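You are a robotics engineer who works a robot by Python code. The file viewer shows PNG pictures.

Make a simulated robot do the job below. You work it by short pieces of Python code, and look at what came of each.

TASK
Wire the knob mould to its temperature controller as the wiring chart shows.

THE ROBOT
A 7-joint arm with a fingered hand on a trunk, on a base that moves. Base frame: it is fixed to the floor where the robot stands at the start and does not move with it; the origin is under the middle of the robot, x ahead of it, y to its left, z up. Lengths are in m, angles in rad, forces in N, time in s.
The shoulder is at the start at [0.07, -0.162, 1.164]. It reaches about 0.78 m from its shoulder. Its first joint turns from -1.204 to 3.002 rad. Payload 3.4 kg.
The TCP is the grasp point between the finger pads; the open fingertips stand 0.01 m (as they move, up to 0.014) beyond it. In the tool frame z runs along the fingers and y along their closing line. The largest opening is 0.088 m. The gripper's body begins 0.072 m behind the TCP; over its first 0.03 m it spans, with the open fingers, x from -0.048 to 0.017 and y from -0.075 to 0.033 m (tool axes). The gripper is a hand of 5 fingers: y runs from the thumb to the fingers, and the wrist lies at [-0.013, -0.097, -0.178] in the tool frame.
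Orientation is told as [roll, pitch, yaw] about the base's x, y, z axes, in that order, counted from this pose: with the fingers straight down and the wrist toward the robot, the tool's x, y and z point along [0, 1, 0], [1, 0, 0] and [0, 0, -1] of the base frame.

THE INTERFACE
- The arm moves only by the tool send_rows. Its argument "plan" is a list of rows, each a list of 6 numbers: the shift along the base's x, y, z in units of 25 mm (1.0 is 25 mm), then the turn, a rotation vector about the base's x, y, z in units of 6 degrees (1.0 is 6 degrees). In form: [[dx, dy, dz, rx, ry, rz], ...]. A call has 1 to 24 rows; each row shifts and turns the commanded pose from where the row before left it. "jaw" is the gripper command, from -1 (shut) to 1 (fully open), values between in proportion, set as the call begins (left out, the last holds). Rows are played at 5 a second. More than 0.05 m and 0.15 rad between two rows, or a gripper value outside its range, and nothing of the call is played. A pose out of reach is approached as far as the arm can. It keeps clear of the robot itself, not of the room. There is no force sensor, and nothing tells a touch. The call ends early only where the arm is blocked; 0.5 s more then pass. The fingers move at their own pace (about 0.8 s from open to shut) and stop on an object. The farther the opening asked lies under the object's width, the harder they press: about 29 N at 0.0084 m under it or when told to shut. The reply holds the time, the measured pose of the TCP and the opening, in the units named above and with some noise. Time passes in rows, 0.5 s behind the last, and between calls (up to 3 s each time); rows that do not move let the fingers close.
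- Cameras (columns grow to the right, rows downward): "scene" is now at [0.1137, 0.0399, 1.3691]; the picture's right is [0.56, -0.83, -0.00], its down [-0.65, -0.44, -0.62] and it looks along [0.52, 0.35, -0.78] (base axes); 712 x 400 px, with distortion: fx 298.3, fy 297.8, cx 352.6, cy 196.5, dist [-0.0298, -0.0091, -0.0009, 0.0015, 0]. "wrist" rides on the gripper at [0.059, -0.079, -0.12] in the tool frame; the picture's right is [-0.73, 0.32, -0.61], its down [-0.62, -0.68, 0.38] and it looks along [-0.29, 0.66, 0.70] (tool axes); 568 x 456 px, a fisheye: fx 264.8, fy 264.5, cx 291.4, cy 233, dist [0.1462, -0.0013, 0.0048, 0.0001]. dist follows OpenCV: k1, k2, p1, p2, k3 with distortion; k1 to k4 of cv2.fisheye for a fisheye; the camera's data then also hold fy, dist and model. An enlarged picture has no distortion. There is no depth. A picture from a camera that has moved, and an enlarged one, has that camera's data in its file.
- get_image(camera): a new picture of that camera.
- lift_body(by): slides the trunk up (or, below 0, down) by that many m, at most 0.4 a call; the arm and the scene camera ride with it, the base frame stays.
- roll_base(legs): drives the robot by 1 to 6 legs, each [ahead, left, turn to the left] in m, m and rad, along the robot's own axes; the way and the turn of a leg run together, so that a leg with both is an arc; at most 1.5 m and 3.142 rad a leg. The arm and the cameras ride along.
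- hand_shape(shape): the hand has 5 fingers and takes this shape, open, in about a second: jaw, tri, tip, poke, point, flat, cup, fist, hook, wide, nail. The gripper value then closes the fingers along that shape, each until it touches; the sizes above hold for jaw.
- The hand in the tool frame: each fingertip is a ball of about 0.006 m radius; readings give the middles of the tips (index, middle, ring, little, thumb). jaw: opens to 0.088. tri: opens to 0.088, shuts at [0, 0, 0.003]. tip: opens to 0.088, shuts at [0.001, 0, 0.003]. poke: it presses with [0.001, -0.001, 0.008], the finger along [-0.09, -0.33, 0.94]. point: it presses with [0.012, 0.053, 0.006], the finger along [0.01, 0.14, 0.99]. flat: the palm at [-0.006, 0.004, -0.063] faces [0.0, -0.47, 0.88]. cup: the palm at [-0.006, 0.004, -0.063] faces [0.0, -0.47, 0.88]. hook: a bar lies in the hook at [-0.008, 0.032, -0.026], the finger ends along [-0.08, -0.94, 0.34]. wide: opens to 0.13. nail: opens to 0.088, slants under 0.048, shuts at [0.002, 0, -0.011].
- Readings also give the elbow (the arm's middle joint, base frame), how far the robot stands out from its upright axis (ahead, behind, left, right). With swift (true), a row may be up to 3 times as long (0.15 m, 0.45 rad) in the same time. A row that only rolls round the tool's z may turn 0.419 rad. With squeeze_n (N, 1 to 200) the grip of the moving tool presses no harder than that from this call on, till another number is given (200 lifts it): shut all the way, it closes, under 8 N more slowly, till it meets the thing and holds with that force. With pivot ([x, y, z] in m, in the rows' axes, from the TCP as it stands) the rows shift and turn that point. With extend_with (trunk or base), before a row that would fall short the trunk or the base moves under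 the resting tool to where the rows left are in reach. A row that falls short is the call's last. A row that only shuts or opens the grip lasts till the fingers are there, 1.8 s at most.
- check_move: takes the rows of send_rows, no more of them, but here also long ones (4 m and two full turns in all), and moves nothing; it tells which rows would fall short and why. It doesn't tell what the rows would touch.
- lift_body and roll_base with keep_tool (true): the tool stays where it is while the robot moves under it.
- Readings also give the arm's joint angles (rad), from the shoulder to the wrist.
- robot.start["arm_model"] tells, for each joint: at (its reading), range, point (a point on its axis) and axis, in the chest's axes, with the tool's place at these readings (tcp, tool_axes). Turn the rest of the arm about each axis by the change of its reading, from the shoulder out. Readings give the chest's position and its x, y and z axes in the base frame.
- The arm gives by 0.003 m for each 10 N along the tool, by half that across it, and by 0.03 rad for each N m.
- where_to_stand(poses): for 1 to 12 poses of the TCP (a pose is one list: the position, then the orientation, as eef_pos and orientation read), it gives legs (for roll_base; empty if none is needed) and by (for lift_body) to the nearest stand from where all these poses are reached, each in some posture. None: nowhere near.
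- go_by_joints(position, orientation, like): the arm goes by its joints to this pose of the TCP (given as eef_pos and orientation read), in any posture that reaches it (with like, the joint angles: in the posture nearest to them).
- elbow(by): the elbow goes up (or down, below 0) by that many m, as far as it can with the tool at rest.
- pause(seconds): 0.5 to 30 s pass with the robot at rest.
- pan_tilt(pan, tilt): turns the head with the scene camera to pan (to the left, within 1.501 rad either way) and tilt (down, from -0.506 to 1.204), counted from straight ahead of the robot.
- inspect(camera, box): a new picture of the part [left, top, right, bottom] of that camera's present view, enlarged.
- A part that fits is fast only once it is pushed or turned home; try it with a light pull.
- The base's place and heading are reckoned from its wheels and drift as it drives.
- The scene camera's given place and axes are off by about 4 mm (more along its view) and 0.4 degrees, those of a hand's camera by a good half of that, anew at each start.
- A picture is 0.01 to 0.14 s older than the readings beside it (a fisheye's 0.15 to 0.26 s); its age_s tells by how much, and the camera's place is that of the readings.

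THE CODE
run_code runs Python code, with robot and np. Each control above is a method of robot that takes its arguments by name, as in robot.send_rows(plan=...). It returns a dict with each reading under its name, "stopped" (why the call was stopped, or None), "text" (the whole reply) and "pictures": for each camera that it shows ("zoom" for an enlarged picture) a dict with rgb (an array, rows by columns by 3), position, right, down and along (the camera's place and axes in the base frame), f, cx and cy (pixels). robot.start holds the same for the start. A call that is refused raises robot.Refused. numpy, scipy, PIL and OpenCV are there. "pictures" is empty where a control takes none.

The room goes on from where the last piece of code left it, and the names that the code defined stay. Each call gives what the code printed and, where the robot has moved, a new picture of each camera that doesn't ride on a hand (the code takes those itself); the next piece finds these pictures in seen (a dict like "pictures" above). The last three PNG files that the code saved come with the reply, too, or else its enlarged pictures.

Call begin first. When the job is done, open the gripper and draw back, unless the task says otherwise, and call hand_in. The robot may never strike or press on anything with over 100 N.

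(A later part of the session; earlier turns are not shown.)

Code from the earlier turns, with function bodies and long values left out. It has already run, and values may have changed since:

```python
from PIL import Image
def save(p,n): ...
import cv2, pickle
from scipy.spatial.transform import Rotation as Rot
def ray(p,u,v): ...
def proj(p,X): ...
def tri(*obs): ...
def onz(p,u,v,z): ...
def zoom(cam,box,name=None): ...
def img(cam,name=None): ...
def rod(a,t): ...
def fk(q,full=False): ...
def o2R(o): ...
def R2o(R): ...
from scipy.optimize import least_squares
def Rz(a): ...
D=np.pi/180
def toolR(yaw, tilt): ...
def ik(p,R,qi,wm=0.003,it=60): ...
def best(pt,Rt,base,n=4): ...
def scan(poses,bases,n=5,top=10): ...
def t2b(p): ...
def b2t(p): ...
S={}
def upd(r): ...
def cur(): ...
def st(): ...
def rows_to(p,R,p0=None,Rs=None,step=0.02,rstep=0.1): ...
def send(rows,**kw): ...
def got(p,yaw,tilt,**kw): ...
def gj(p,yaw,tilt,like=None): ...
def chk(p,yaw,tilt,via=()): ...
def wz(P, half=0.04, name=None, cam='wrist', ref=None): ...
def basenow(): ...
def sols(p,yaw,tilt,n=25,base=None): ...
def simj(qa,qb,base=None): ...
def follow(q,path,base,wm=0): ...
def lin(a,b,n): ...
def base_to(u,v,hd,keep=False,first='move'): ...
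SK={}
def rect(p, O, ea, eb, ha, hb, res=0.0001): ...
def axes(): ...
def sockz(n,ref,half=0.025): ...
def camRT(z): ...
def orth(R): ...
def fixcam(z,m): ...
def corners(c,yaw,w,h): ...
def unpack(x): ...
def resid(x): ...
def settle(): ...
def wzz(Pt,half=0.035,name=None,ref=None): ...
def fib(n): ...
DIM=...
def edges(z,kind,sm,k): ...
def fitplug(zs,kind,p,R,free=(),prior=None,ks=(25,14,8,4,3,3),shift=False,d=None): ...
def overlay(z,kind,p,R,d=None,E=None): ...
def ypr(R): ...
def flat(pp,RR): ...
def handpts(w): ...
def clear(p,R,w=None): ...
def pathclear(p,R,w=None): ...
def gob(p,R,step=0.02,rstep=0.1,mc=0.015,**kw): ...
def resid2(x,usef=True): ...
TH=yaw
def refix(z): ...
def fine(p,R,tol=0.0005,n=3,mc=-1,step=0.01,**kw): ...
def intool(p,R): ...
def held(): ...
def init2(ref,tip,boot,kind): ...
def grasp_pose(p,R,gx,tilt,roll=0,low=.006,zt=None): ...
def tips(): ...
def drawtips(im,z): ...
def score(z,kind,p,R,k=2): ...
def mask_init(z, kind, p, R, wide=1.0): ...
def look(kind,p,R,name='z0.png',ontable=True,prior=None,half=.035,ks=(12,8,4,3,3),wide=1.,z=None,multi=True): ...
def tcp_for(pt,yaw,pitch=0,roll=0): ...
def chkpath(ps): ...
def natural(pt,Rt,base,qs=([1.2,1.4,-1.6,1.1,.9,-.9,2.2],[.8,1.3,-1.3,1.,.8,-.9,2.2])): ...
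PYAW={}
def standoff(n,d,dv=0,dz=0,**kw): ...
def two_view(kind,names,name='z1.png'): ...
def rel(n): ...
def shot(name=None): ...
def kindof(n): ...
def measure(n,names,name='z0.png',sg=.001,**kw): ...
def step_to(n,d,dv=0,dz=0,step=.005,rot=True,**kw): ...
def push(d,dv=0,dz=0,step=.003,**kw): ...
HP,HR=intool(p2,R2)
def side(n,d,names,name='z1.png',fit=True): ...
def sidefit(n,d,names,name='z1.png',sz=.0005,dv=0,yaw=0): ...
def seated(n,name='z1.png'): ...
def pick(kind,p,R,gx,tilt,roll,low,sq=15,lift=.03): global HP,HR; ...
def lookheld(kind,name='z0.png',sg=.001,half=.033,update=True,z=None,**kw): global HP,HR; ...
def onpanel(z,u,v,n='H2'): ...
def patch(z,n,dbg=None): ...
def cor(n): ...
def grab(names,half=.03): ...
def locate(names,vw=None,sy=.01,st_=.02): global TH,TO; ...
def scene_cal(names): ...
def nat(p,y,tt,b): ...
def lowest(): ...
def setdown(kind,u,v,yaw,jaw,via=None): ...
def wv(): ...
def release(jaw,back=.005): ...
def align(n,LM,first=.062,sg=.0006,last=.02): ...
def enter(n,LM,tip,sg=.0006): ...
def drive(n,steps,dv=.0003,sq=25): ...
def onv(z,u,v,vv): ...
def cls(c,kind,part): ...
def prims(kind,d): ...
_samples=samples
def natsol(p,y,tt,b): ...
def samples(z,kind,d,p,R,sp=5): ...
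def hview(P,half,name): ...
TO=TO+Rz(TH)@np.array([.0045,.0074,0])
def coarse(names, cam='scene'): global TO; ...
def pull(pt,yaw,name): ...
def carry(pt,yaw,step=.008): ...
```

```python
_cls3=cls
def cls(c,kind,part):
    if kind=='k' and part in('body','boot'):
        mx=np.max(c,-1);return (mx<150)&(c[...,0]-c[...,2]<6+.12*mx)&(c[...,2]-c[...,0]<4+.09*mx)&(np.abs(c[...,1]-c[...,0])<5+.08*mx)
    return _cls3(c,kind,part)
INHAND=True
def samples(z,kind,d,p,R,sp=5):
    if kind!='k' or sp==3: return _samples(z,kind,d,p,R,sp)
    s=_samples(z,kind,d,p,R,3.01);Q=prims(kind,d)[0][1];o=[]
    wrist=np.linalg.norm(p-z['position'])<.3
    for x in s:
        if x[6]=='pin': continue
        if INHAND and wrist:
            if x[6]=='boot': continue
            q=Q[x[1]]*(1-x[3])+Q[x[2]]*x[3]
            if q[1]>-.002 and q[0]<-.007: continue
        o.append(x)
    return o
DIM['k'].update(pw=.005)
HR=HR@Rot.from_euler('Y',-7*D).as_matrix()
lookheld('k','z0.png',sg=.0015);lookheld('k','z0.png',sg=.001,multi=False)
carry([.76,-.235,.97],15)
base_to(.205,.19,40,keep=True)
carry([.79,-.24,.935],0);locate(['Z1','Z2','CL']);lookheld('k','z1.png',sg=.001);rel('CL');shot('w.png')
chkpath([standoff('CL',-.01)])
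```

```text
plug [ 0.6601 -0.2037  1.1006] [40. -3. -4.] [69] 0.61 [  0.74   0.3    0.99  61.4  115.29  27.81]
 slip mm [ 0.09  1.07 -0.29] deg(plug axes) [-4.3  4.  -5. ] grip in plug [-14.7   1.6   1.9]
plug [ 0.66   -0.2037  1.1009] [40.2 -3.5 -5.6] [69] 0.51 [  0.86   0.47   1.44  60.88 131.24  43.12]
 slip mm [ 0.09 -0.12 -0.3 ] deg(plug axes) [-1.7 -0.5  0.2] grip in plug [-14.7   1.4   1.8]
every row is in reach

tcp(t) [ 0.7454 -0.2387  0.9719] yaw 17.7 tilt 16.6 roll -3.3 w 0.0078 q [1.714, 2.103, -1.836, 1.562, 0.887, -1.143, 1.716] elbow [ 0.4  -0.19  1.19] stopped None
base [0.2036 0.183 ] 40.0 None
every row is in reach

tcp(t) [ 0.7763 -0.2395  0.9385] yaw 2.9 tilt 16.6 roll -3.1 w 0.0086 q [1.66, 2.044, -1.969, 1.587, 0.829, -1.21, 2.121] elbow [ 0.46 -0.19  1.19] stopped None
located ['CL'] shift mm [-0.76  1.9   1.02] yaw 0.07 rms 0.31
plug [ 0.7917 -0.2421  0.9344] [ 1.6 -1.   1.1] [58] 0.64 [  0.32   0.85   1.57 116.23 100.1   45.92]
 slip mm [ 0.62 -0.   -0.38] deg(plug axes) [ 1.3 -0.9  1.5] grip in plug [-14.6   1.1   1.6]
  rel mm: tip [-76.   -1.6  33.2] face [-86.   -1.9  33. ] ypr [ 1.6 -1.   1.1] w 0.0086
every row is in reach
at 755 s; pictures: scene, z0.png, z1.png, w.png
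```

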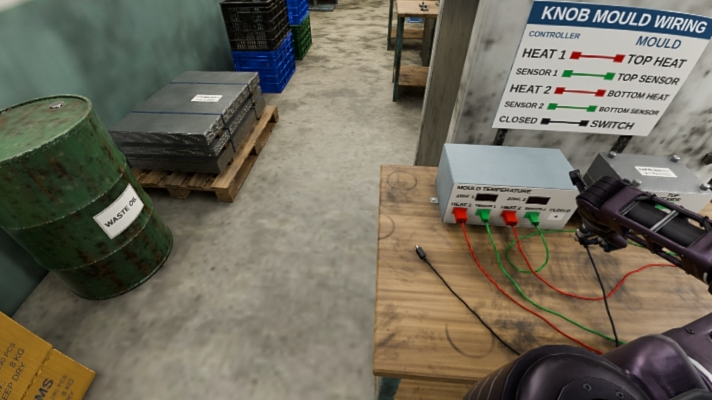

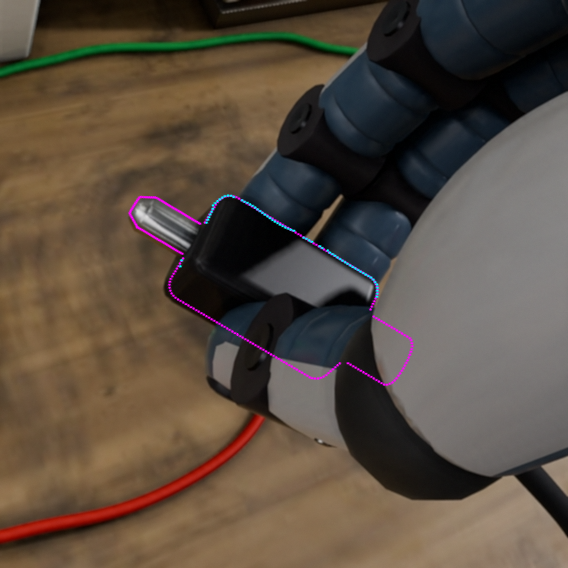

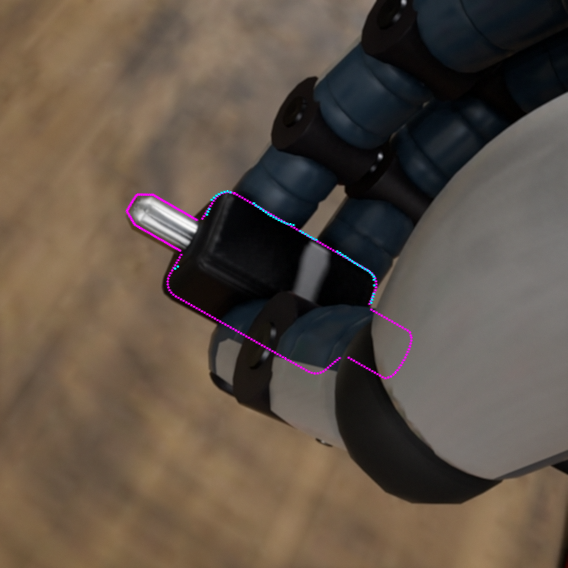

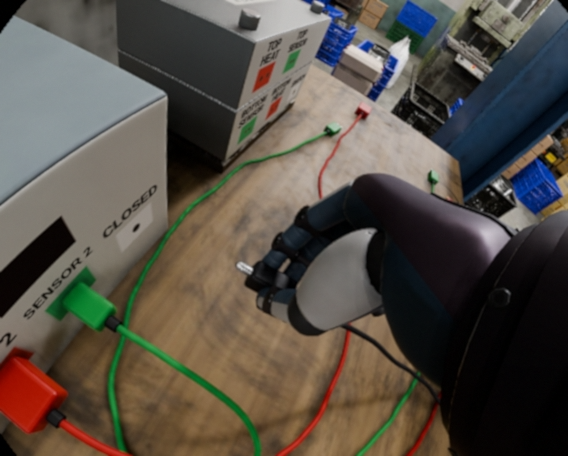

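```python
_cls4=cls
def cls(c,kind,part):
    o=_cls4(c,kind,part)
    if kind=='k' and part!='pin': o=o|((np.max(c,-1)<42)&(c[...,2]<=c[...,0]+3))
    return o
def plugmark(n,ref):
    kind=kindof(n);Xt=SK[n]-Rz(PYAW.get(n,0))@[DIM[kind]['L']/2,0,0];u,v=proj(ref,t2b(Xt))[0]
    if not(20<u<548 and 20<v<436): return None
    z=wzz(Xt,.035,ref=ref);p=t2b(SK[n]);R=Rz(TH+PYAW.get(n,0));d=p-z['position'];d/=np.linalg.norm(d)
    pr=lambda pp,RR: np.r_[(pp-p)@d/.001,Rot.from_matrix(RR@R.T).as_rotvec()/.015]
    p2,R2,_,inf=fitplug([z],kind,p,R,prior=pr,ks=(25,14,8,4,3))
    if inf['n'][0]<50 or inf['rms']>.9: return None
    return n,z,Xt,proj(z,p2-R2[:,0]*DIM[kind]['L']/2)[0]
def locate(names,vw=None,sy=.01,st_=.02):
    global TH,TO
    vw=vw or grab([n for n in names if n[0]!='*']);pm=[]
    if any(n[0]=='*' for n in names):
        ref=shot();pm=[m for m in (plugmark(n[1:],ref) for n in names if n[0]=='*') if m]
    if not vw: print('no patches');return vw
    c0=np.mean([SK[n] for n,_,_ in vw],0);cb=t2b(c0)
    def f(x):
        r=[];T=lambda X:(X-c0)@Rz(TH+x[3]).T+cb+x[:3]
        for n,z,c in vw: r+=list(((proj(z,T(cor(n)))-c)/z['f']/.0005).ravel())
        for n,z,X,c in pm: r+=list(((proj(z,T(X))-c)/z['f']/.0007).ravel())
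        return np.r_[r,x[3]/sy,x[:3]/st_]
    s=least_squares(f,np.zeros(4),x_scale=1e-3,loss='soft_l1',f_scale=2);x=s.x
    print('located',[w[0] for w in vw],['*'+m[0] for m in pm],'shift mm',(Rz(-TH)@x[:3]*1000).round(2),'yaw',round(x[3]/D,2),'rms',np.sqrt((s.fun**2).mean()).round(2))
    TH=TH+x[3];TO=cb+x[:3]-Rz(TH)@c0
    return vw
LM=['CL','Z2','*S2'];locate(LM,sy=.002)
lookheld('k','z0.png',sg=.001,multi=False);lookheld('k','z0.png',sg=.001,multi=False);rel('CL')
gob(*standoff('CL',.06),step=.008,rstep=.05,mc=.008);settle();locate(LM,sy=.002);lookheld('k','z0.png',multi=False);rel('CL')
p2,R2=two_view('k',['Z1','Z2','CL'])
```

```text
located ['CL'] ['*S2'] shift mm [ 0.65 -0.54 -1.31] yaw -0.0 rms 1.12
plug [ 0.7914 -0.2397  0.9385] [ 7.2 -9.8  5.4] [80] 0.56 [ 0.23  0.34  0.82 46.08 33.6  21.13]
 slip mm [ 1.17 -1.98 -2.45] deg(plug axes) [ 4.8 -8.4  6.1] grip in plug [-15.1   0.8   1. ]
plug [ 0.7913 -0.2394  0.939 ] [  7.5 -10.4   5.3] [79] 0.45 [ 0.23  0.34  0.82 43.89 35.1  21.83]
 slip mm [ 0.11 -0.3  -0.5 ] deg(plug axes) [-0.1 -0.6  0.4] grip in plug [-15.1   0.6   0.7]
  rel mm: tip [-76.6   2.   39.4] face [-86.4   0.8  37.6] ypr [  7.5 -10.4   5.3] w 0.0086
located ['CL'] ['*S2'] shift mm [ 1.52  0.76 -0.04] yaw -0.05 rms 1.45
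plug [ 0.8178 -0.2412  0.9016] [-1.4  0.2  0.1] [87] 0.49 [ 0.11  0.49  0.76 46.47 33.27 23.65]
 slip mm [ 0.37  0.06 -0.29] deg(plug axes) [-0.1  0.3 -1.4] grip in plug [-15.5   0.3   0.3]
  rel mm: tip [-49.9  -1.3   0.2] face [-59.9  -1.1   0.3] ypr [-1.4  0.2  0.1] w 0.0086
scene ['Z1'] [-0.  -3.  -0.6  5.8 -0.7 -1.6] rms 0.22
two-view [ 0.8178 -0.2412  0.9017] [-0.7 -1.1  0.6] [90, 79] 0.51 [ 0.07  0.19  0.29 28.38 16.46 10.31] diff [-0.01  0.02  0.05]
at 757 s; pictures: scene, z0.png, z1.png
```

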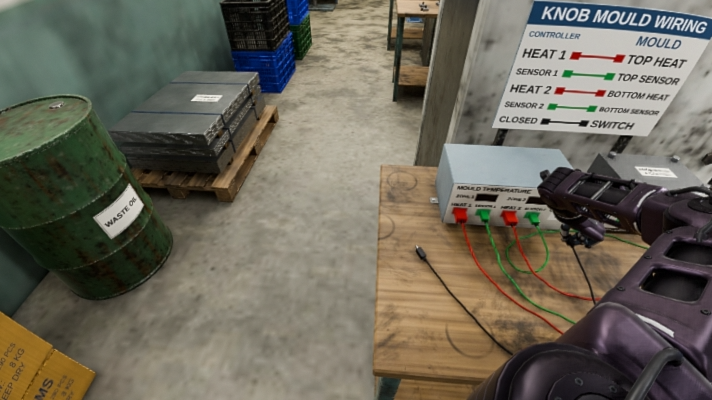

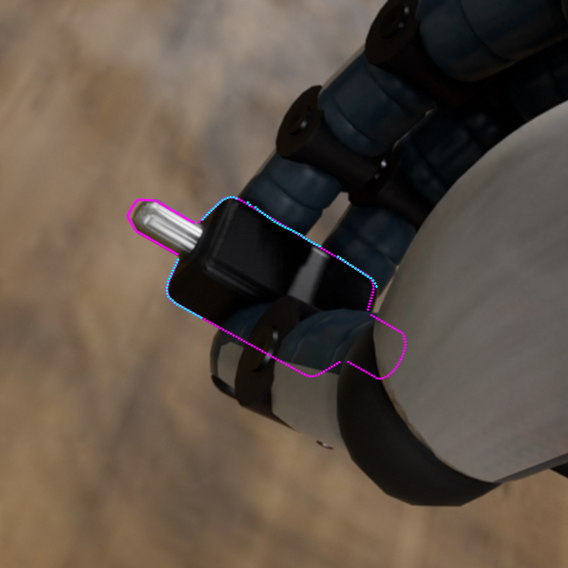

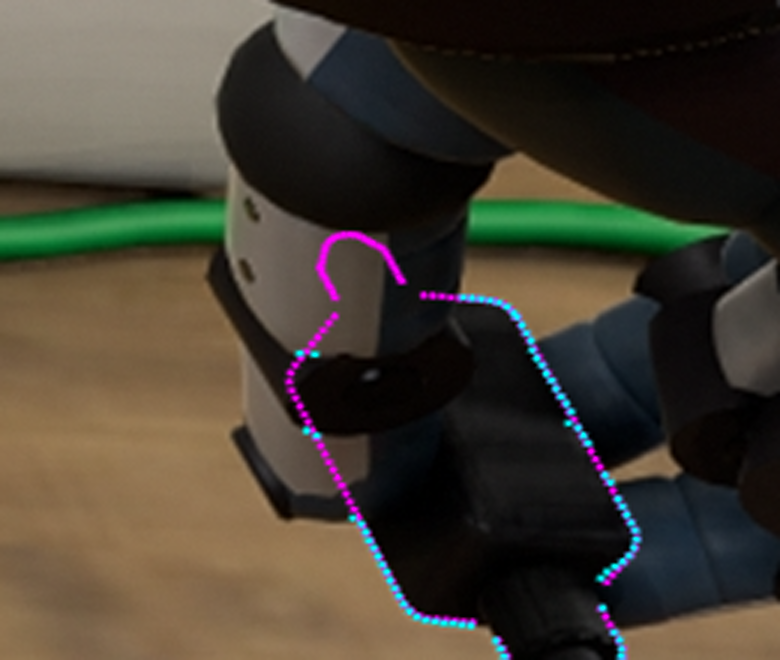

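```python
HP,HR=intool(p2,R2)
step_to('CL',.048);locate(LM,sy=.002);lookheld('k','z0.png',multi=False,sg=.0005,update=False);tip=rel('CL');st()
push(-tip[0]-.002,dv=-tip[1],dz=-tip[2],step=.004);side('CL',.012,['Z1','Z2'],'z1.png');w0=wv()
push(.006,dv=.0003,step=.0015);side('CL',.006,['Z1','Z2'],'z2.png');shot();rel('CL')
Image.fromarray(np.hstack([w0,wv()])).save('z0.png')
```

```text
located ['Z2'] ['*S2'] shift mm [-0.97 -1.03 -1.23] yaw -0.06 rms 4.9
plug [ 0.8302 -0.2407  0.9019] [-0.3  1.4 -1. ] [83] 0.49 [ 0.11  0.39  0.61 40.83 32.18 22.51]
 slip mm [-0.01  0.11  0.23] deg(plug axes) [-1.2  1.3 -0.6] grip in plug [-15.5   0.4   0.5]
  rel mm: tip [-37.5  -0.4   0.7] face [-47.5  -0.5   0.7] ypr [0.3 0.1 0.2] w 0.0086
tcp(t) [ 0.8139 -0.2412  0.9051] yaw -4.1 tilt 5.7 roll 3.5 w 0.0086 q [1.578, 1.66, -2.157, 1.176, 1.052, -1.239, 2.157] elbow [ 0.56 -0.13  1.2 ] stopped None
scene: no patches
scene: no patches
  rel mm: tip [3.2 0.6 2.1] face [-6.8  0.6  2.1] ypr [ 0.2  0.1 -0.4] w 0.0087
at 764 s; pictures: scene, z1.png, z2.png, z0.png
```

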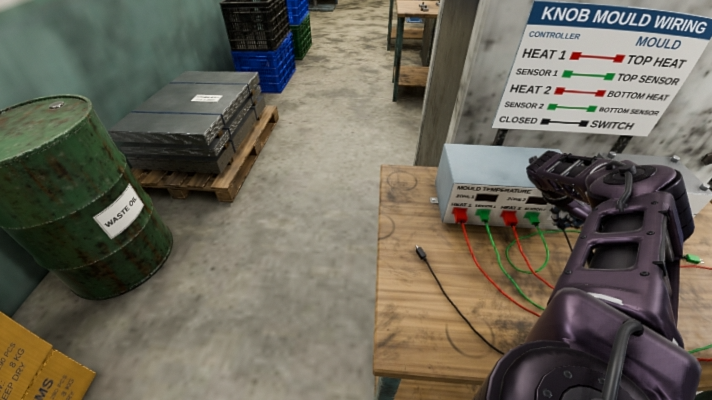

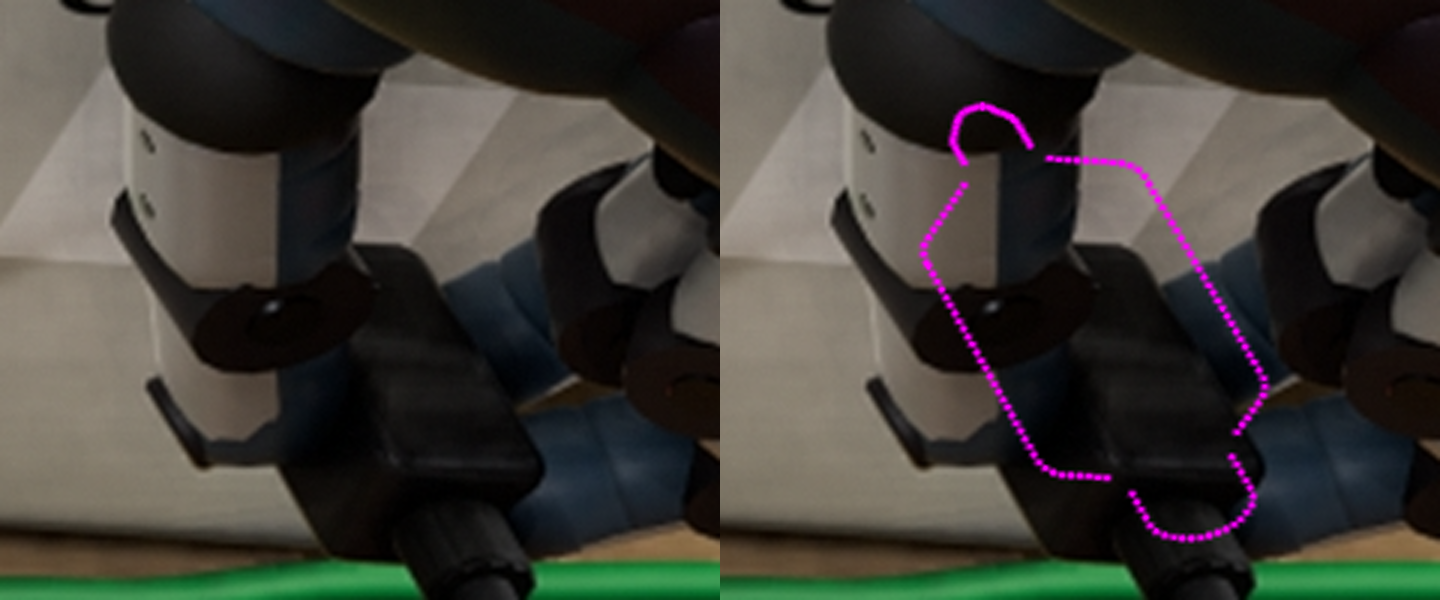

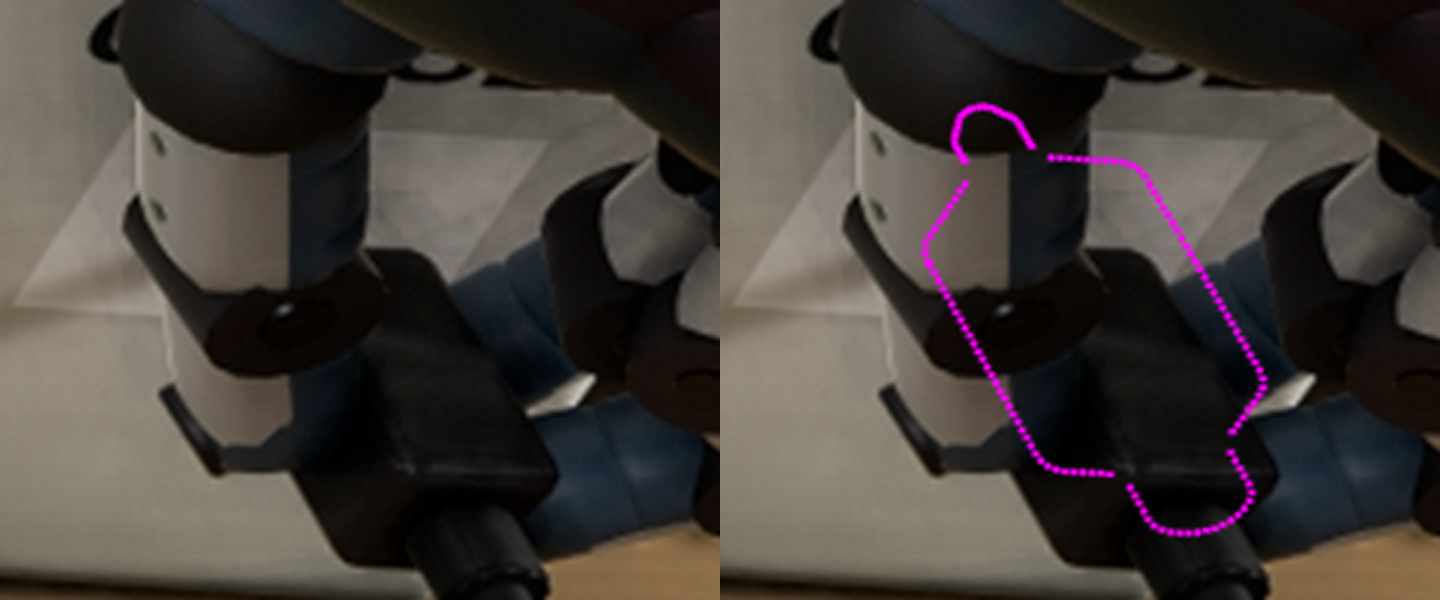

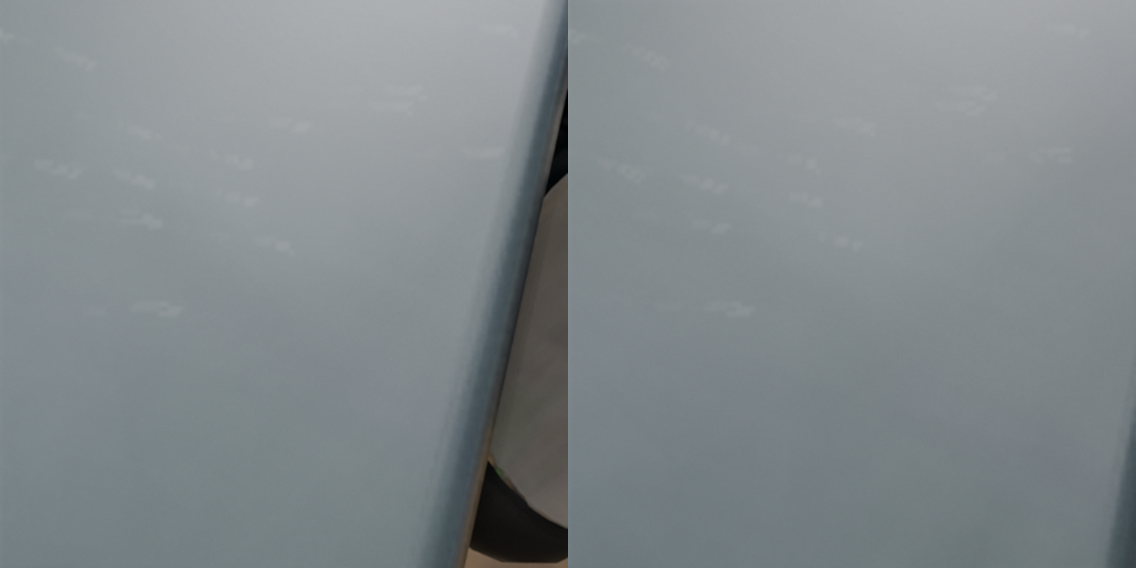

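```python
import inspect as _i
st()
```

```text
tcp(t) [ 0.8546 -0.2401  0.9065] yaw -4.2 tilt 5.7 roll 4.1 w 0.0087 q [1.487, 1.464, -2.211, 0.871, 1.26, -1.126, 2.044] elbow [ 0.6  -0.09  1.2 ] stopped None
at 764 s; pictures: none, as the robot has not moved
```

```python
def sv(P,half=.045,sc=3,crop=(120,100)):
    ref=img('scene');zs=wz(t2b(P),.06,cam='scene',ref=ref)
    u,v=proj(zs,t2b(P))[0].astype(int)
    return cv2.resize(zs['rgb'][max(0,v-crop[1]):v+crop[1],max(0,u-crop[0]):u+crop[0]],None,fx=sc,fy=sc,interpolation=cv2.INTER_CUBIC)
P=SK['CL']-[.012,0,0]
a=sv(P)
send([[0]*6],jaw=-1,squeeze_n=25)
push(.004,dv=.0003,step=.0015);st()
b=sv(P)
Image.fromarray(np.hstack([a,b])).save('z0.png')
Image.fromarray(wv()).save('z1.png')
```

```text
tcp(t) [ 0.8565 -0.2424  0.9047] yaw -4.4 tilt 5.6 roll 4.2 w 0.0058 q [1.47, 1.445, -2.213, 0.836, 1.286, -1.115, 2.03] elbow [ 0.6  -0.09  1.19] stopped None
at 767 s; pictures: scene, z0.png, z1.png
```

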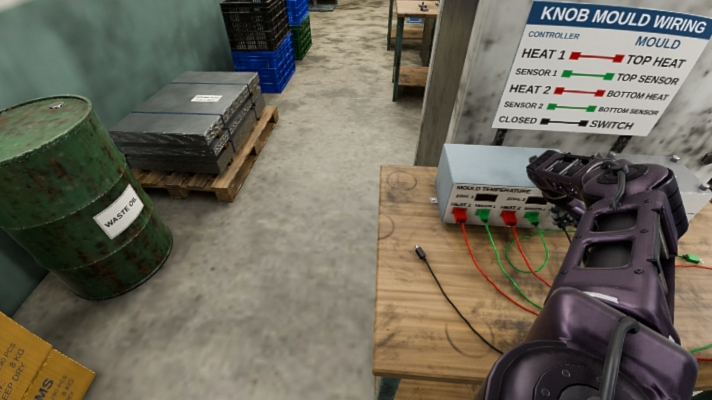

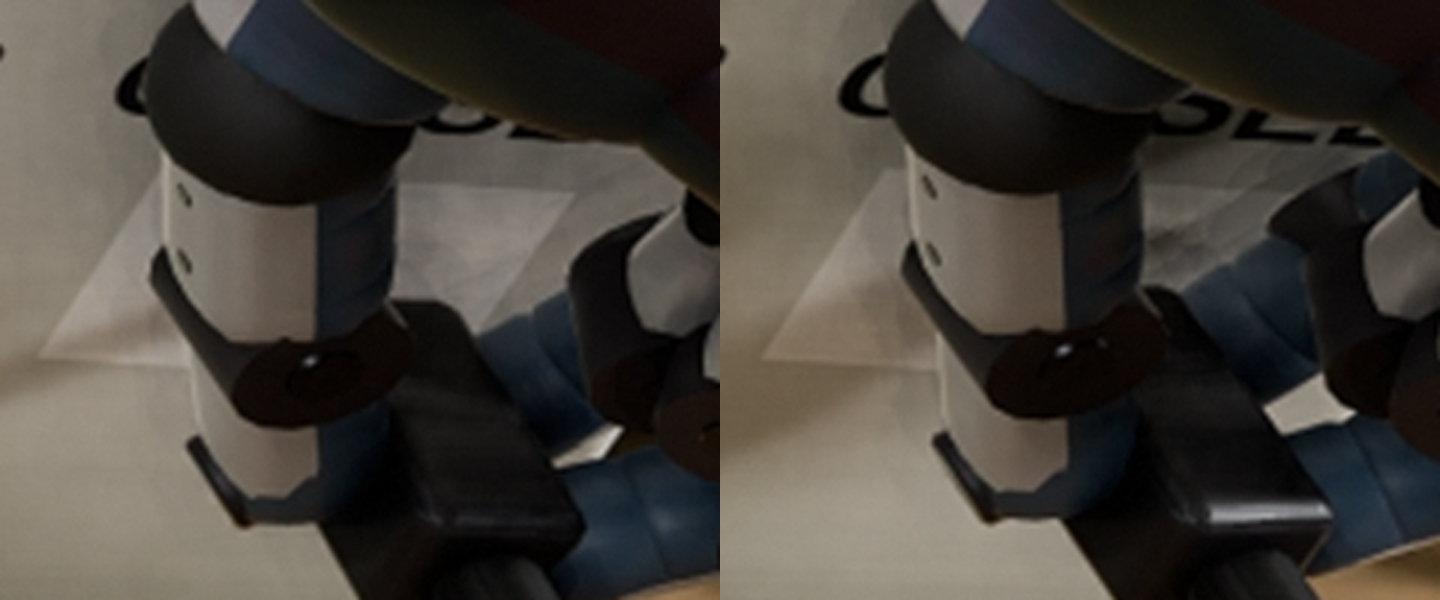

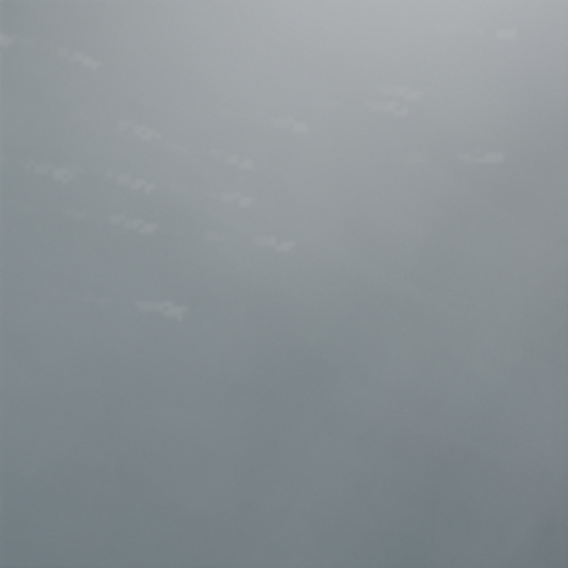

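```python
r=upd(robot.pause(seconds=.5));print(r['text']);print(HP,ypr(cur()[1]@HR));rel('CL')
hview(SK['CL']-[.02,0,0],.06,'z0.png');
```

```text
t: 767.3
eef_pos: [0.8866, 0.1505, 0.9056]
orientation: [0.098, -0.072, -1.204]
width: 0.0081
shape: tri
fingertips: [[0.0057, 0.0088, 0.0027], [-0.0081, 0.0085, 0.0026], [-0.0209, -0.0038, -0.0554], [-0.0313, -0.0035, -0.0589], [-0.0008, -0.0109, 0.0022]]
joint angles: [1.471, 1.443, -2.213, 0.834, 1.288, -1.115, 2.028]
elbow: [0.5931, 0.1756, 1.1955]
trunk travel left (down, up): [-0.704, 0.236]
robot x, y, heading: [0.1158, 0.2507, 1.14]
stands out: [0.353, 0.261, 0.261, 0.774]
chest position: [0.1194, 0.2529, 1.2191]
chest axes: [[0.4173, 0.9087, 0.0004], [-0.9087, 0.4173, 0.0022], [0.0018, -0.0013, 1.0]]
head pan, tilt: [-0.613, 0.749]
[ 0.0159 -0.0019  0.0045] [ 0.1  0.2 -0.4]
  rel mm: tip [5.6 2.3 1.8] face [-4.4  2.3  1.8] ypr [ 0.1  0.2 -0.4] w 0.0081
at 767 s; pictures: scene, z0.png
```

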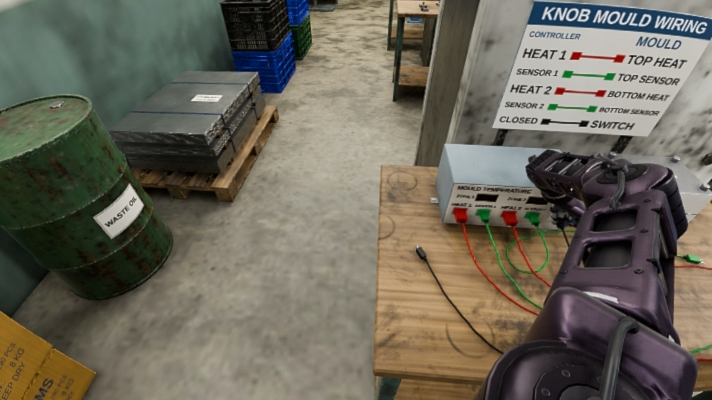

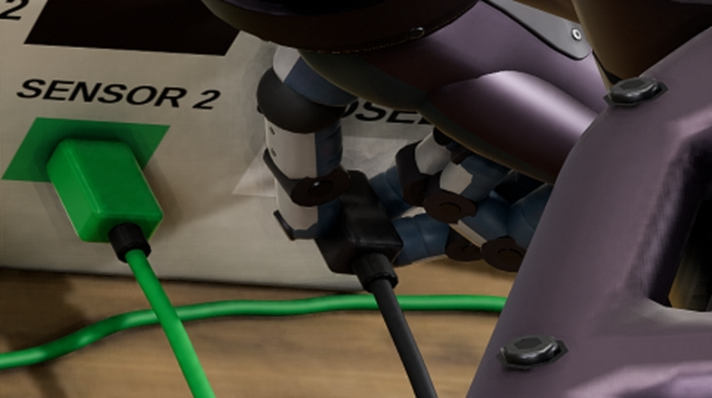

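```python
ims=[sv(P)]
for d_ in (.004,.004):
    push(d_,dv=.0002,step=.0015);ims.append(sv(P));rel('CL');print(S['fingertips'] if 'fingertips' in S else '')
Image.fromarray(np.hstack(ims)).save('z0.png')
```

```text
rel mm: tip [8.1 1.3 1.8] face [-1.9  1.3  1.8] ypr [-0.   0.2 -0.4] w 0.0065
[[0.0089, 0.0081, 0.0035], [-0.0073, 0.0076, 0.0033], [-0.0209, -0.0038, -0.0554], [-0.0313, -0.0035, -0.0589], [-0.0003, -0.0119, 0.0028]]
  rel mm: tip [12.6  1.5 -0. ] face [2.6 1.5 0. ] ypr [ 0.2  0.1 -0.3] w 0.0066
[[0.009, 0.0098, 0.0029], [-0.0074, 0.0088, 0.0026], [-0.0209, -0.0038, -0.0554], [-0.0313, -0.0035, -0.0589], [-0.0003, -0.0119, 0.0025]]
at 771 s; pictures: scene
```

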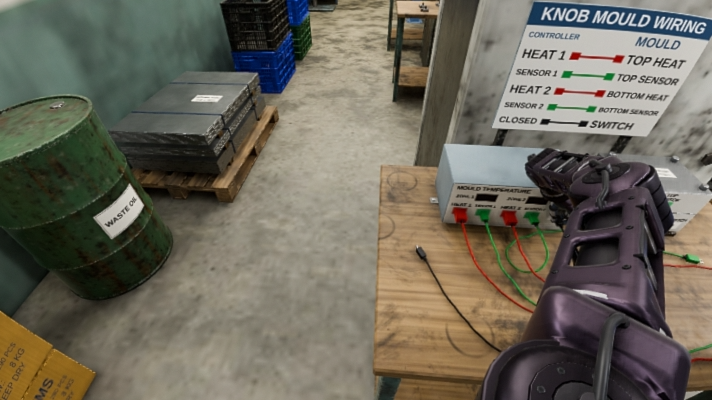

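View z0.png

```text
The path z0.png is not an absolute path, it should start with `/`. Maybe you meant /z0.png?
```

```python
Image.fromarray(np.hstack(ims)).resize((1800,500)).save('z2.png')
```

```text
at 771 s; pictures: z2.png
```

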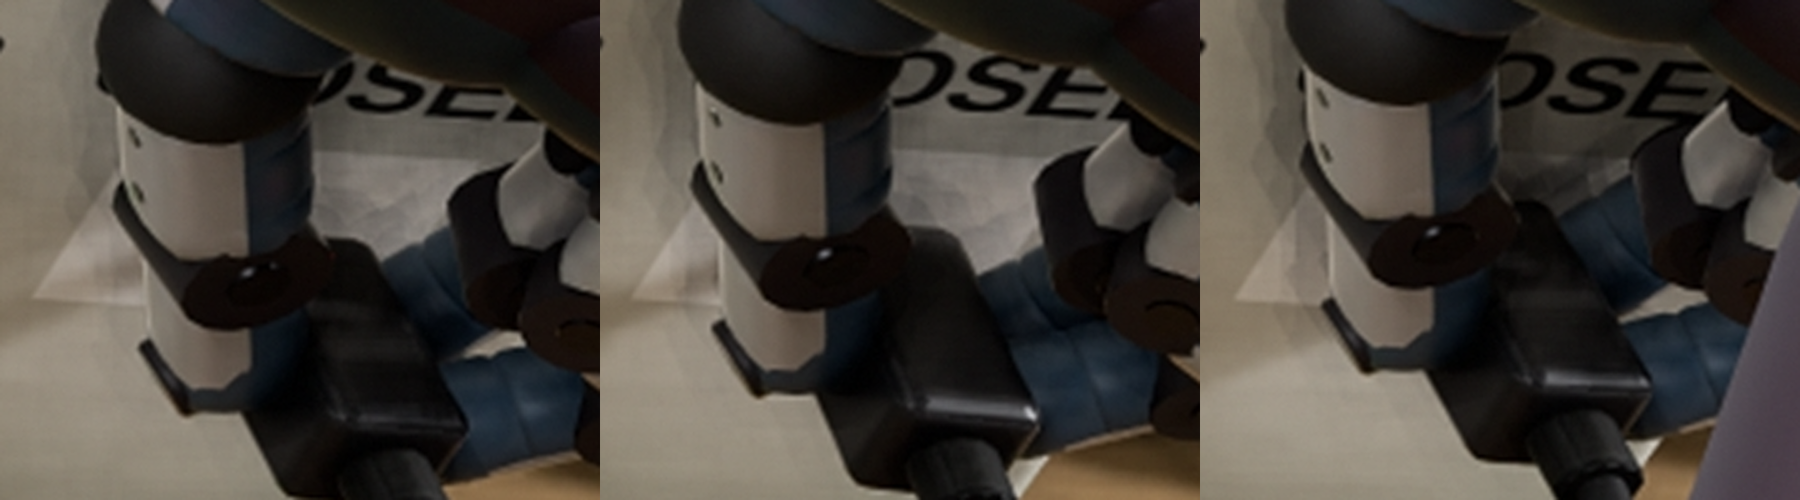

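```python
ims=[ims[-1]]
for d_ in (.003,.003):
    push(d_,dv=.0001,step=.0015);ims.append(sv(P));rel('CL');print(S['fingertips'] if 'fingertips' in S else '')
Image.fromarray(np.hstack(ims)).resize((1800,500)).save('z2.png')
```

```text
rel mm: tip [14.9 -1.1  1.2] face [ 4.9 -1.2  1.2] ypr [ 0.2  0.1 -0.3] w 0.0071
[[0.0055, 0.009, 0.0025], [-0.0079, 0.0097, 0.0031], [-0.0209, -0.0038, -0.0554], [-0.0313, -0.0035, -0.0589], [-0.0004, -0.0119, 0.0025]]
  rel mm: tip [18.   0.7  2. ] face [8.  0.5 1.8] ypr [ 0.6 -1.5 -0.3] w 0.0088
[[0.0013, 0.0082, 0.0029], [-0.0113, 0.0079, 0.0021], [-0.0209, -0.0038, -0.0554], [-0.0313, -0.0035, -0.0589], [-0.0063, -0.0116, 0.0019]]
at 775 s; pictures: scene, z2.png
```

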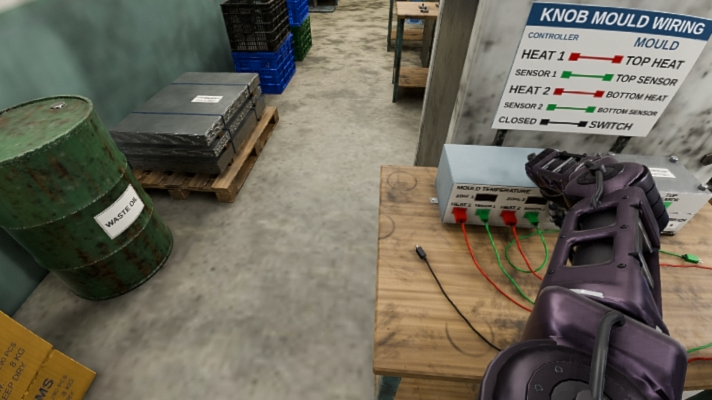

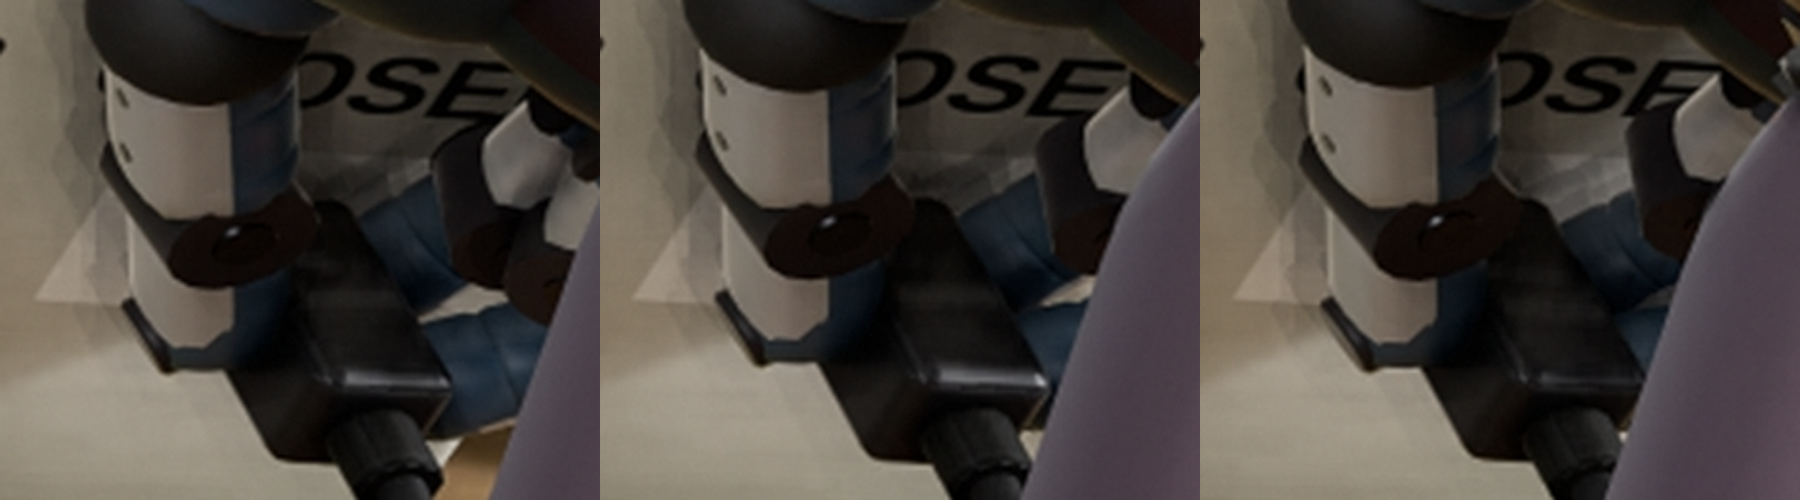

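```python
release(-.3,back=.007);INHAND=False
pc,Rc=cur();print(b2t(pc))
got(b2t(pc)+[-.005,0,.005],-4,22,mc=.003);settle()
locate(['Z2','*S2','CL','Z1']);seated('CL')
```

```text
tcp(t) [ 0.7928 -0.2388  0.9428] yaw -4.3 tilt 5.7 roll 4.1 w 0.0311 q [1.627, 1.806, -1.995, 1.37, 0.92, -1.429, 2.117] elbow [ 0.53 -0.16  1.2 ] stopped None
[ 0.7928 -0.2388  0.9428]
located ['Z2'] ['*S2'] shift mm [-0.93  0.67  1.2 ] yaw -0.04 rms 1.19
CL face [-1.1   0.45 -0.13] [-3.5 -0.5 -0.2] [140] 0.45 [ 0.2   0.13  0.36 18.44 23.04 10.37]
at 786 s; pictures: scene, z1.png
```

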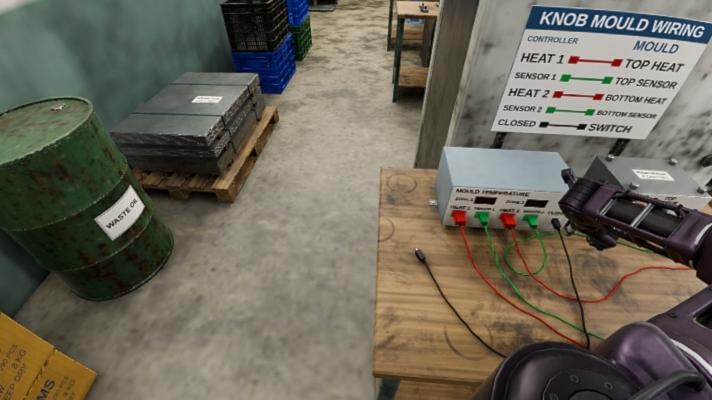

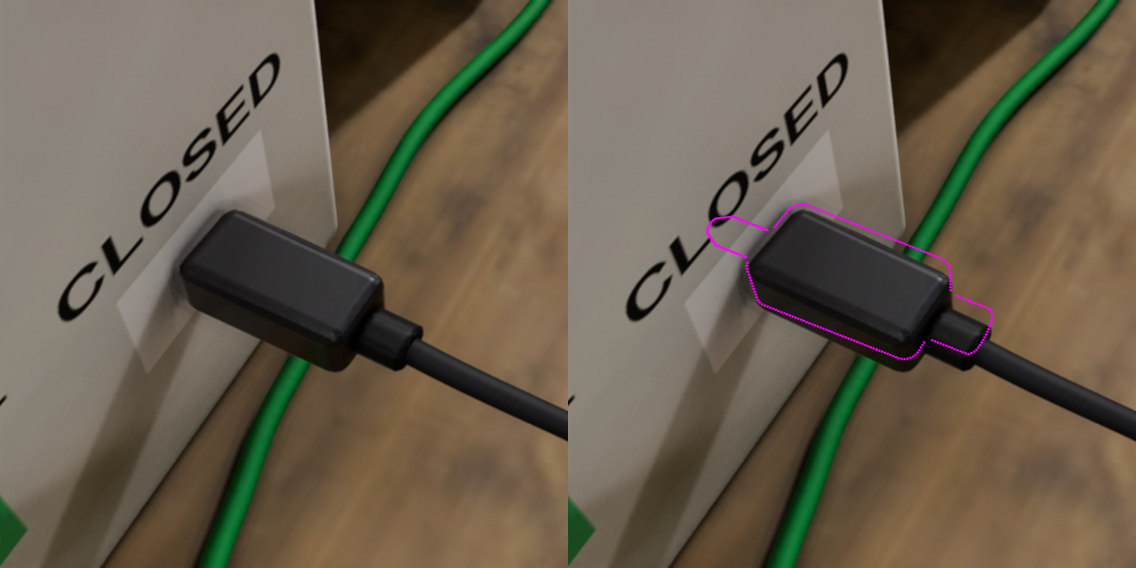

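```python
def camt(): 
    z=shot();return b2t(np.array(z['position']))
print(camt())
def multiseat(n,offs,LM,name='z1.png',half=.028):
    kind=kindof(n);pc,Rc=cur();zs=[];ims=[]
    for o in offs:
        gob(pc+Rz(TH)@np.array(o),Rc,mc=.004,step=.012);settle()
        locate(LM)
        z=wzz(SK[n]-[.012,0,0],half)
        # store the camera in the table frame
        zt=dict(z);zt['position']=b2t(np.array(z['position']))
        for k in('right','down','along'): zt[k]=Rz(-TH)@np.array(z[k])
        zs.append(zt);print('cam',zt['position'].round(3))
    return zs
zs=multiseat('CL',[(0,0,0),(.02,-.03,.01),(-.03,-.06,0.0)],['Z2','*S2','CL','Z1'])
R0=np.eye(3)
p2,R2,_,inf=fitplug(zs,'k',SK['CL'].copy(),R0,ks=(20,12,8,4,3,3))
print((p2-SK['CL'])*1000,Rot.from_matrix(R2).as_euler('ZYX',degrees=True),inf)
Image.fromarray(np.hstack([overlay(z,'k',SK['CL'],R0) for z in zs])).save('z1.png')
Image.fromarray(np.hstack([z['rgb'] for z in zs])).save('z2.png')
```

```text
1],
       [386.3968, 379.587 ],
       [383.599 , 378.4662],
       [380.8821, 377.1701],
       [378.2261, 375.742 ],
       [375.4334, 374.61  ],
       [372.6673, 373.4204],
       [369.9118, 372.2079]])), (array([[  0, 241, 207],
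       [  0, 241, 207],
       [  0, 241, 207],
       [  0, 241, 207],
       [  0, 241, 207],
       [  0, 241, 207],
       [  0, 241, 207],
       [  0, 241, 207],
       [  0, 241, 207],
       [  0, 241, 207],
       [  0, 241, 207],
       [  0, 241, 207],
       [  0, 207, 228],
       [  0, 228, 262],
       [  0, 228, 262],
       [  0, 228, 262],
       [  0, 262, 283],
       [  0, 283, 270],
       [  0, 270, 291],
       [  0, 312, 333],
       [  0, 349, 315],
       [  0, 349, 315],
       [  0, 284, 305],
       [  0, 305, 271],
       [  0, 292, 258],
       [  0, 258, 279],
       [  0, 258, 279],
       [  0, 258, 279],
       [  0, 258, 279],
       [  0, 258, 279],
       [  0, 258, 279],
       [  0, 258, 279],
       [  0, 258, 279],
       [  0, 258, 279],
       [  0, 258, 279],
       [  0, 258, 279],
       [  0, 258, 279],
       [  0, 258, 279],
       [  0, 258, 279],
       [  0, 258, 279],
       [  0, 258, 279],
       [  0, 258, 279],
       [  0, 258, 279],
       [  0, 258, 279],
       [  0, 258, 279],
       [  0, 258, 279],
       [  0, 258, 279],
       [  0, 258, 279],
       [  0, 258, 279],
       [  0, 258, 279],
       [  0, 258, 279],
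       [  0, 279, 501],
       [  0, 279, 501],
       [  0, 279, 501],
       [  0, 279, 501],
       [  0, 279, 501],
       [  0, 279, 501],
       [  0, 279, 501],
       [  0, 279, 501],
       [  2,  48,  49],
       [  2,  49,  50],
       [  2,  91,  92],
       [  2,  62,  63],
       [  2,  63,  32],
       [  2,  32,   0],
       [  2,  32,   0],
       [  2,  32,   0],
       [  2,  32,   0],
       [  2,  32,   0],
       [  2,  32,   0],
       [  2,  32,   0],
       [  2,  32,   0],
       [  2,  32,   0],
       [  2,  32,   0],
       [  2,  32,   0],
       [  2,  32,   0],
       [  2,  16,  48],
       [  2,  16,  48],
       [  2,  16,  48],
       [  2,  16,  48],
       [  2,  16,  48],
       [  2,  16,  48],
       [  2,  16,  48],
       [  2,  16,  48],
       [  2,  16,  48],
       [  2,  16,  48],
       [  2,  16,  48],
       [  2,  16,  48]]), array([0.2445, 0.2633, 0.3009, 0.395 , 0.7711, 0.8463, 0.9027, 0.9216, 0.9404, 0.9592, 0.978 , 0.9968, 0.9106, 0.1092, 0.8227, 0.9416, 0.6165, 0.7417, 0.9577,
       0.2088, 0.9245, 0.9595, 0.5605, 0.8188, 0.3092, 0.0079, 0.0447, 0.0631, 0.0815, 0.0999, 0.1183, 0.1366, 0.155 , 0.1734, 0.1918, 0.2102, 0.2286, 0.247 ,
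       0.2654, 0.2838, 0.3022, 0.3206, 0.339 , 0.3574, 0.3758, 0.431 , 0.9092, 0.9276, 0.946 , 0.9644, 0.9828, 0.0052, 0.0867, 0.1681, 0.2496, 0.3311, 0.4125,
       0.494 , 0.5755, 0.    , 0.3823, 0.5279, 0.6044, 0.7828, 0.0444, 0.0976, 0.1508, 0.204 , 0.2572, 0.3104, 0.3636, 0.4168, 0.47  , 0.5232, 0.5764, 0.6296,
       0.362 , 0.4171, 0.4722, 0.5273, 0.5824, 0.6375, 0.6927, 0.7478, 0.8029, 0.858 , 0.9131, 0.9682]), array([[ 0.4169, -0.9089],
       [ 0.4169, -0.9089],
       [ 0.4169, -0.9089],
       [ 0.4169, -0.9089],
       [ 0.4169, -0.9089],
       [ 0.4169, -0.9089],
       [ 0.4169, -0.9089],
       [ 0.4169, -0.9089],
       [ 0.4169, -0.9089],
       [ 0.4169, -0.9089],
       [ 0.4169, -0.9089],
       [ 0.4169, -0.9089],
       [ 0.4913, -0.871 ],
       [ 0.615 , -0.7885],
       [ 0.615 , -0.7885],
       [ 0.615 , -0.7885],
       [ 0.6539, -0.7566],
       [ 0.7698, -0.6383],
       [ 0.9065, -0.4223],
       [ 0.9999, -0.0142],
       [ 0.7584,  0.6518],
       [ 0.7584,  0.6518],
       [ 0.0509,  0.9987],
       [-0.0365,  0.9993],
       [-0.2252,  0.9743],
       [-0.4149,  0.9099],
       [-0.4149,  0.9099],
       [-0.4149,  0.9099],
       [-0.4149,  0.9099],
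       [-0.4149,  0.9099],
       [-0.4149,  0.9099],
       [-0.4149,  0.9099],
       [-0.4149,  0.9099],
       [-0.4149,  0.9099],
       [-0.4149,  0.9099],
       [-0.4149,  0.9099],
       [-0.4149,  0.9099],
       [-0.4149,  0.9099],
       [-0.4149,  0.9099],
       [-0.4149,  0.9099],
       [-0.4149,  0.9099],
       [-0.4149,  0.9099],
       [-0.4149,  0.9099],
       [-0.4149,  0.9099],
       [-0.4149,  0.9099],
       [-0.4149,  0.9099],
       [-0.4149,  0.9099],
       [-0.4149,  0.9099],
       [-0.4149,  0.9099],
       [-0.4149,  0.9099],
       [-0.4149,  0.9099],
       [-0.4162,  0.9093],
       [-0.4162,  0.9093],
       [-0.4162,  0.9093],
       [-0.4162,  0.9093],
       [-0.4162,  0.9093],
       [-0.4162,  0.9093],
       [-0.4162,  0.9093],
       [-0.4162,  0.9093],
       [ 0.826 , -0.5637],
       [ 0.9955, -0.095 ],
       [ 0.6227,  0.7824],
       [ 0.2202,  0.9755],
       [-0.1858,  0.9826],
       [-0.4148,  0.9099],
       [-0.4148,  0.9099],
       [-0.4148,  0.9099],
       [-0.4148,  0.9099],
       [-0.4148,  0.9099],
       [-0.4148,  0.9099],
       [-0.4148,  0.9099],
       [-0.4148,  0.9099],
       [-0.4148,  0.9099],
       [-0.4148,  0.9099],
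       [-0.4148,  0.9099],
       [-0.4148,  0.9099],
       [ 0.416 , -0.9094],
       [ 0.416 , -0.9094],
       [ 0.416 , -0.9094],
       [ 0.416 , -0.9094],
       [ 0.416 , -0.9094],
       [ 0.416 , -0.9094],
       [ 0.416 , -0.9094],
       [ 0.416 , -0.9094],
       [ 0.416 , -0.9094],
       [ 0.416 , -0.9094],
       [ 0.416 , -0.9094],
       [ 0.416 , -0.9094]]), array([[288.6498, 211.1063],
       [291.3949, 212.3412],
       [296.9248, 214.7246],
       [310.7414, 220.7005],
       [365.478 , 245.7593],
       [376.3939, 250.8397],
       [384.2781, 255.3099],
       [387.0765, 256.4286],
       [389.9149, 257.4601],
       [392.5929, 258.8412],
       [395.0356, 260.7354],
       [397.5676, 262.4349],
       [400.048 , 264.0079],
       [401.6331, 266.6022],
       [416.9557, 276.3221],
       [419.0812, 278.4912],
       [420.997 , 280.8111],
       [423.427 , 282.3879],
       [427.5754, 283.56  ],
       [426.5729, 287.5177],
       [368.4865, 359.5586],
       [366.3757, 361.7134],
       [344.4298, 372.2866],
       [341.668 , 372.864 ],
       [338.9778, 373.2469],
       [335.998 , 373.3714],
       [330.7134, 370.4508],
       [327.8533, 369.4682],
       [325.0581, 368.3432],
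       [322.3524, 367.022 ],
       [319.6812, 365.6252],
       [316.8384, 364.6046],
       [314.1309, 363.2874],
       [311.6446, 361.4851],
       [308.8848, 360.2824],
       [306.2139, 358.885 ],
       [303.421 , 357.7549],
       [300.6187, 356.6455],
       [297.8816, 355.3933],
       [295.2318, 353.9493],
       [292.5097, 352.6642],
       [289.5923, 351.8072],
       [286.8157, 350.6415],
       [283.9388, 349.6956],
       [281.189 , 348.4712],
       [272.9404, 344.7958],
       [201.7177, 312.362 ],
       [199.0203, 311.0225],
       [196.3319, 309.6635],
       [193.6019, 308.3954],
       [190.846 , 307.1843],
       [188.0924, 305.9699],
       [185.3369, 304.7579],
       [182.601 , 303.5029],
       [179.834 , 302.3157],
       [177.1439, 300.9608],
       [174.4264, 299.6656],
       [171.6683, 298.4591],
       [168.928 , 297.2137],
       [453.3278, 321.7332],
       [453.3685, 323.3349],
       [430.2033, 368.5693],
       [412.7438, 372.4906],
       [411.0145, 372.7792],
       [407.7952, 374.2286],
       [404.9656, 373.1791],
       [402.3445, 371.6723],
       [399.5443, 370.5583],
       [396.7759, 369.3746],
       [394.0496, 368.0985],
       [391.3971, 366.6607],
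       [388.5762, 365.5921],
       [385.823 , 364.375 ],
       [383.0199, 363.2676],
       [380.4367, 361.6775],
       [377.6303, 360.5772],
       [424.0648, 304.9276],
       [426.7978, 306.1888],
       [429.5347, 307.4416],
       [432.2979, 308.637 ],
       [435.0204, 309.9213],
       [437.73  , 311.2336],
       [440.4743, 312.4703],
       [443.2104, 313.7247],
       [445.9605, 314.9488],
       [448.6271, 316.3552],
       [451.1692, 318.0338],
       [453.3243, 320.5585]]))]}
at 791 s; pictures: scene, z1.png, z2.png
```

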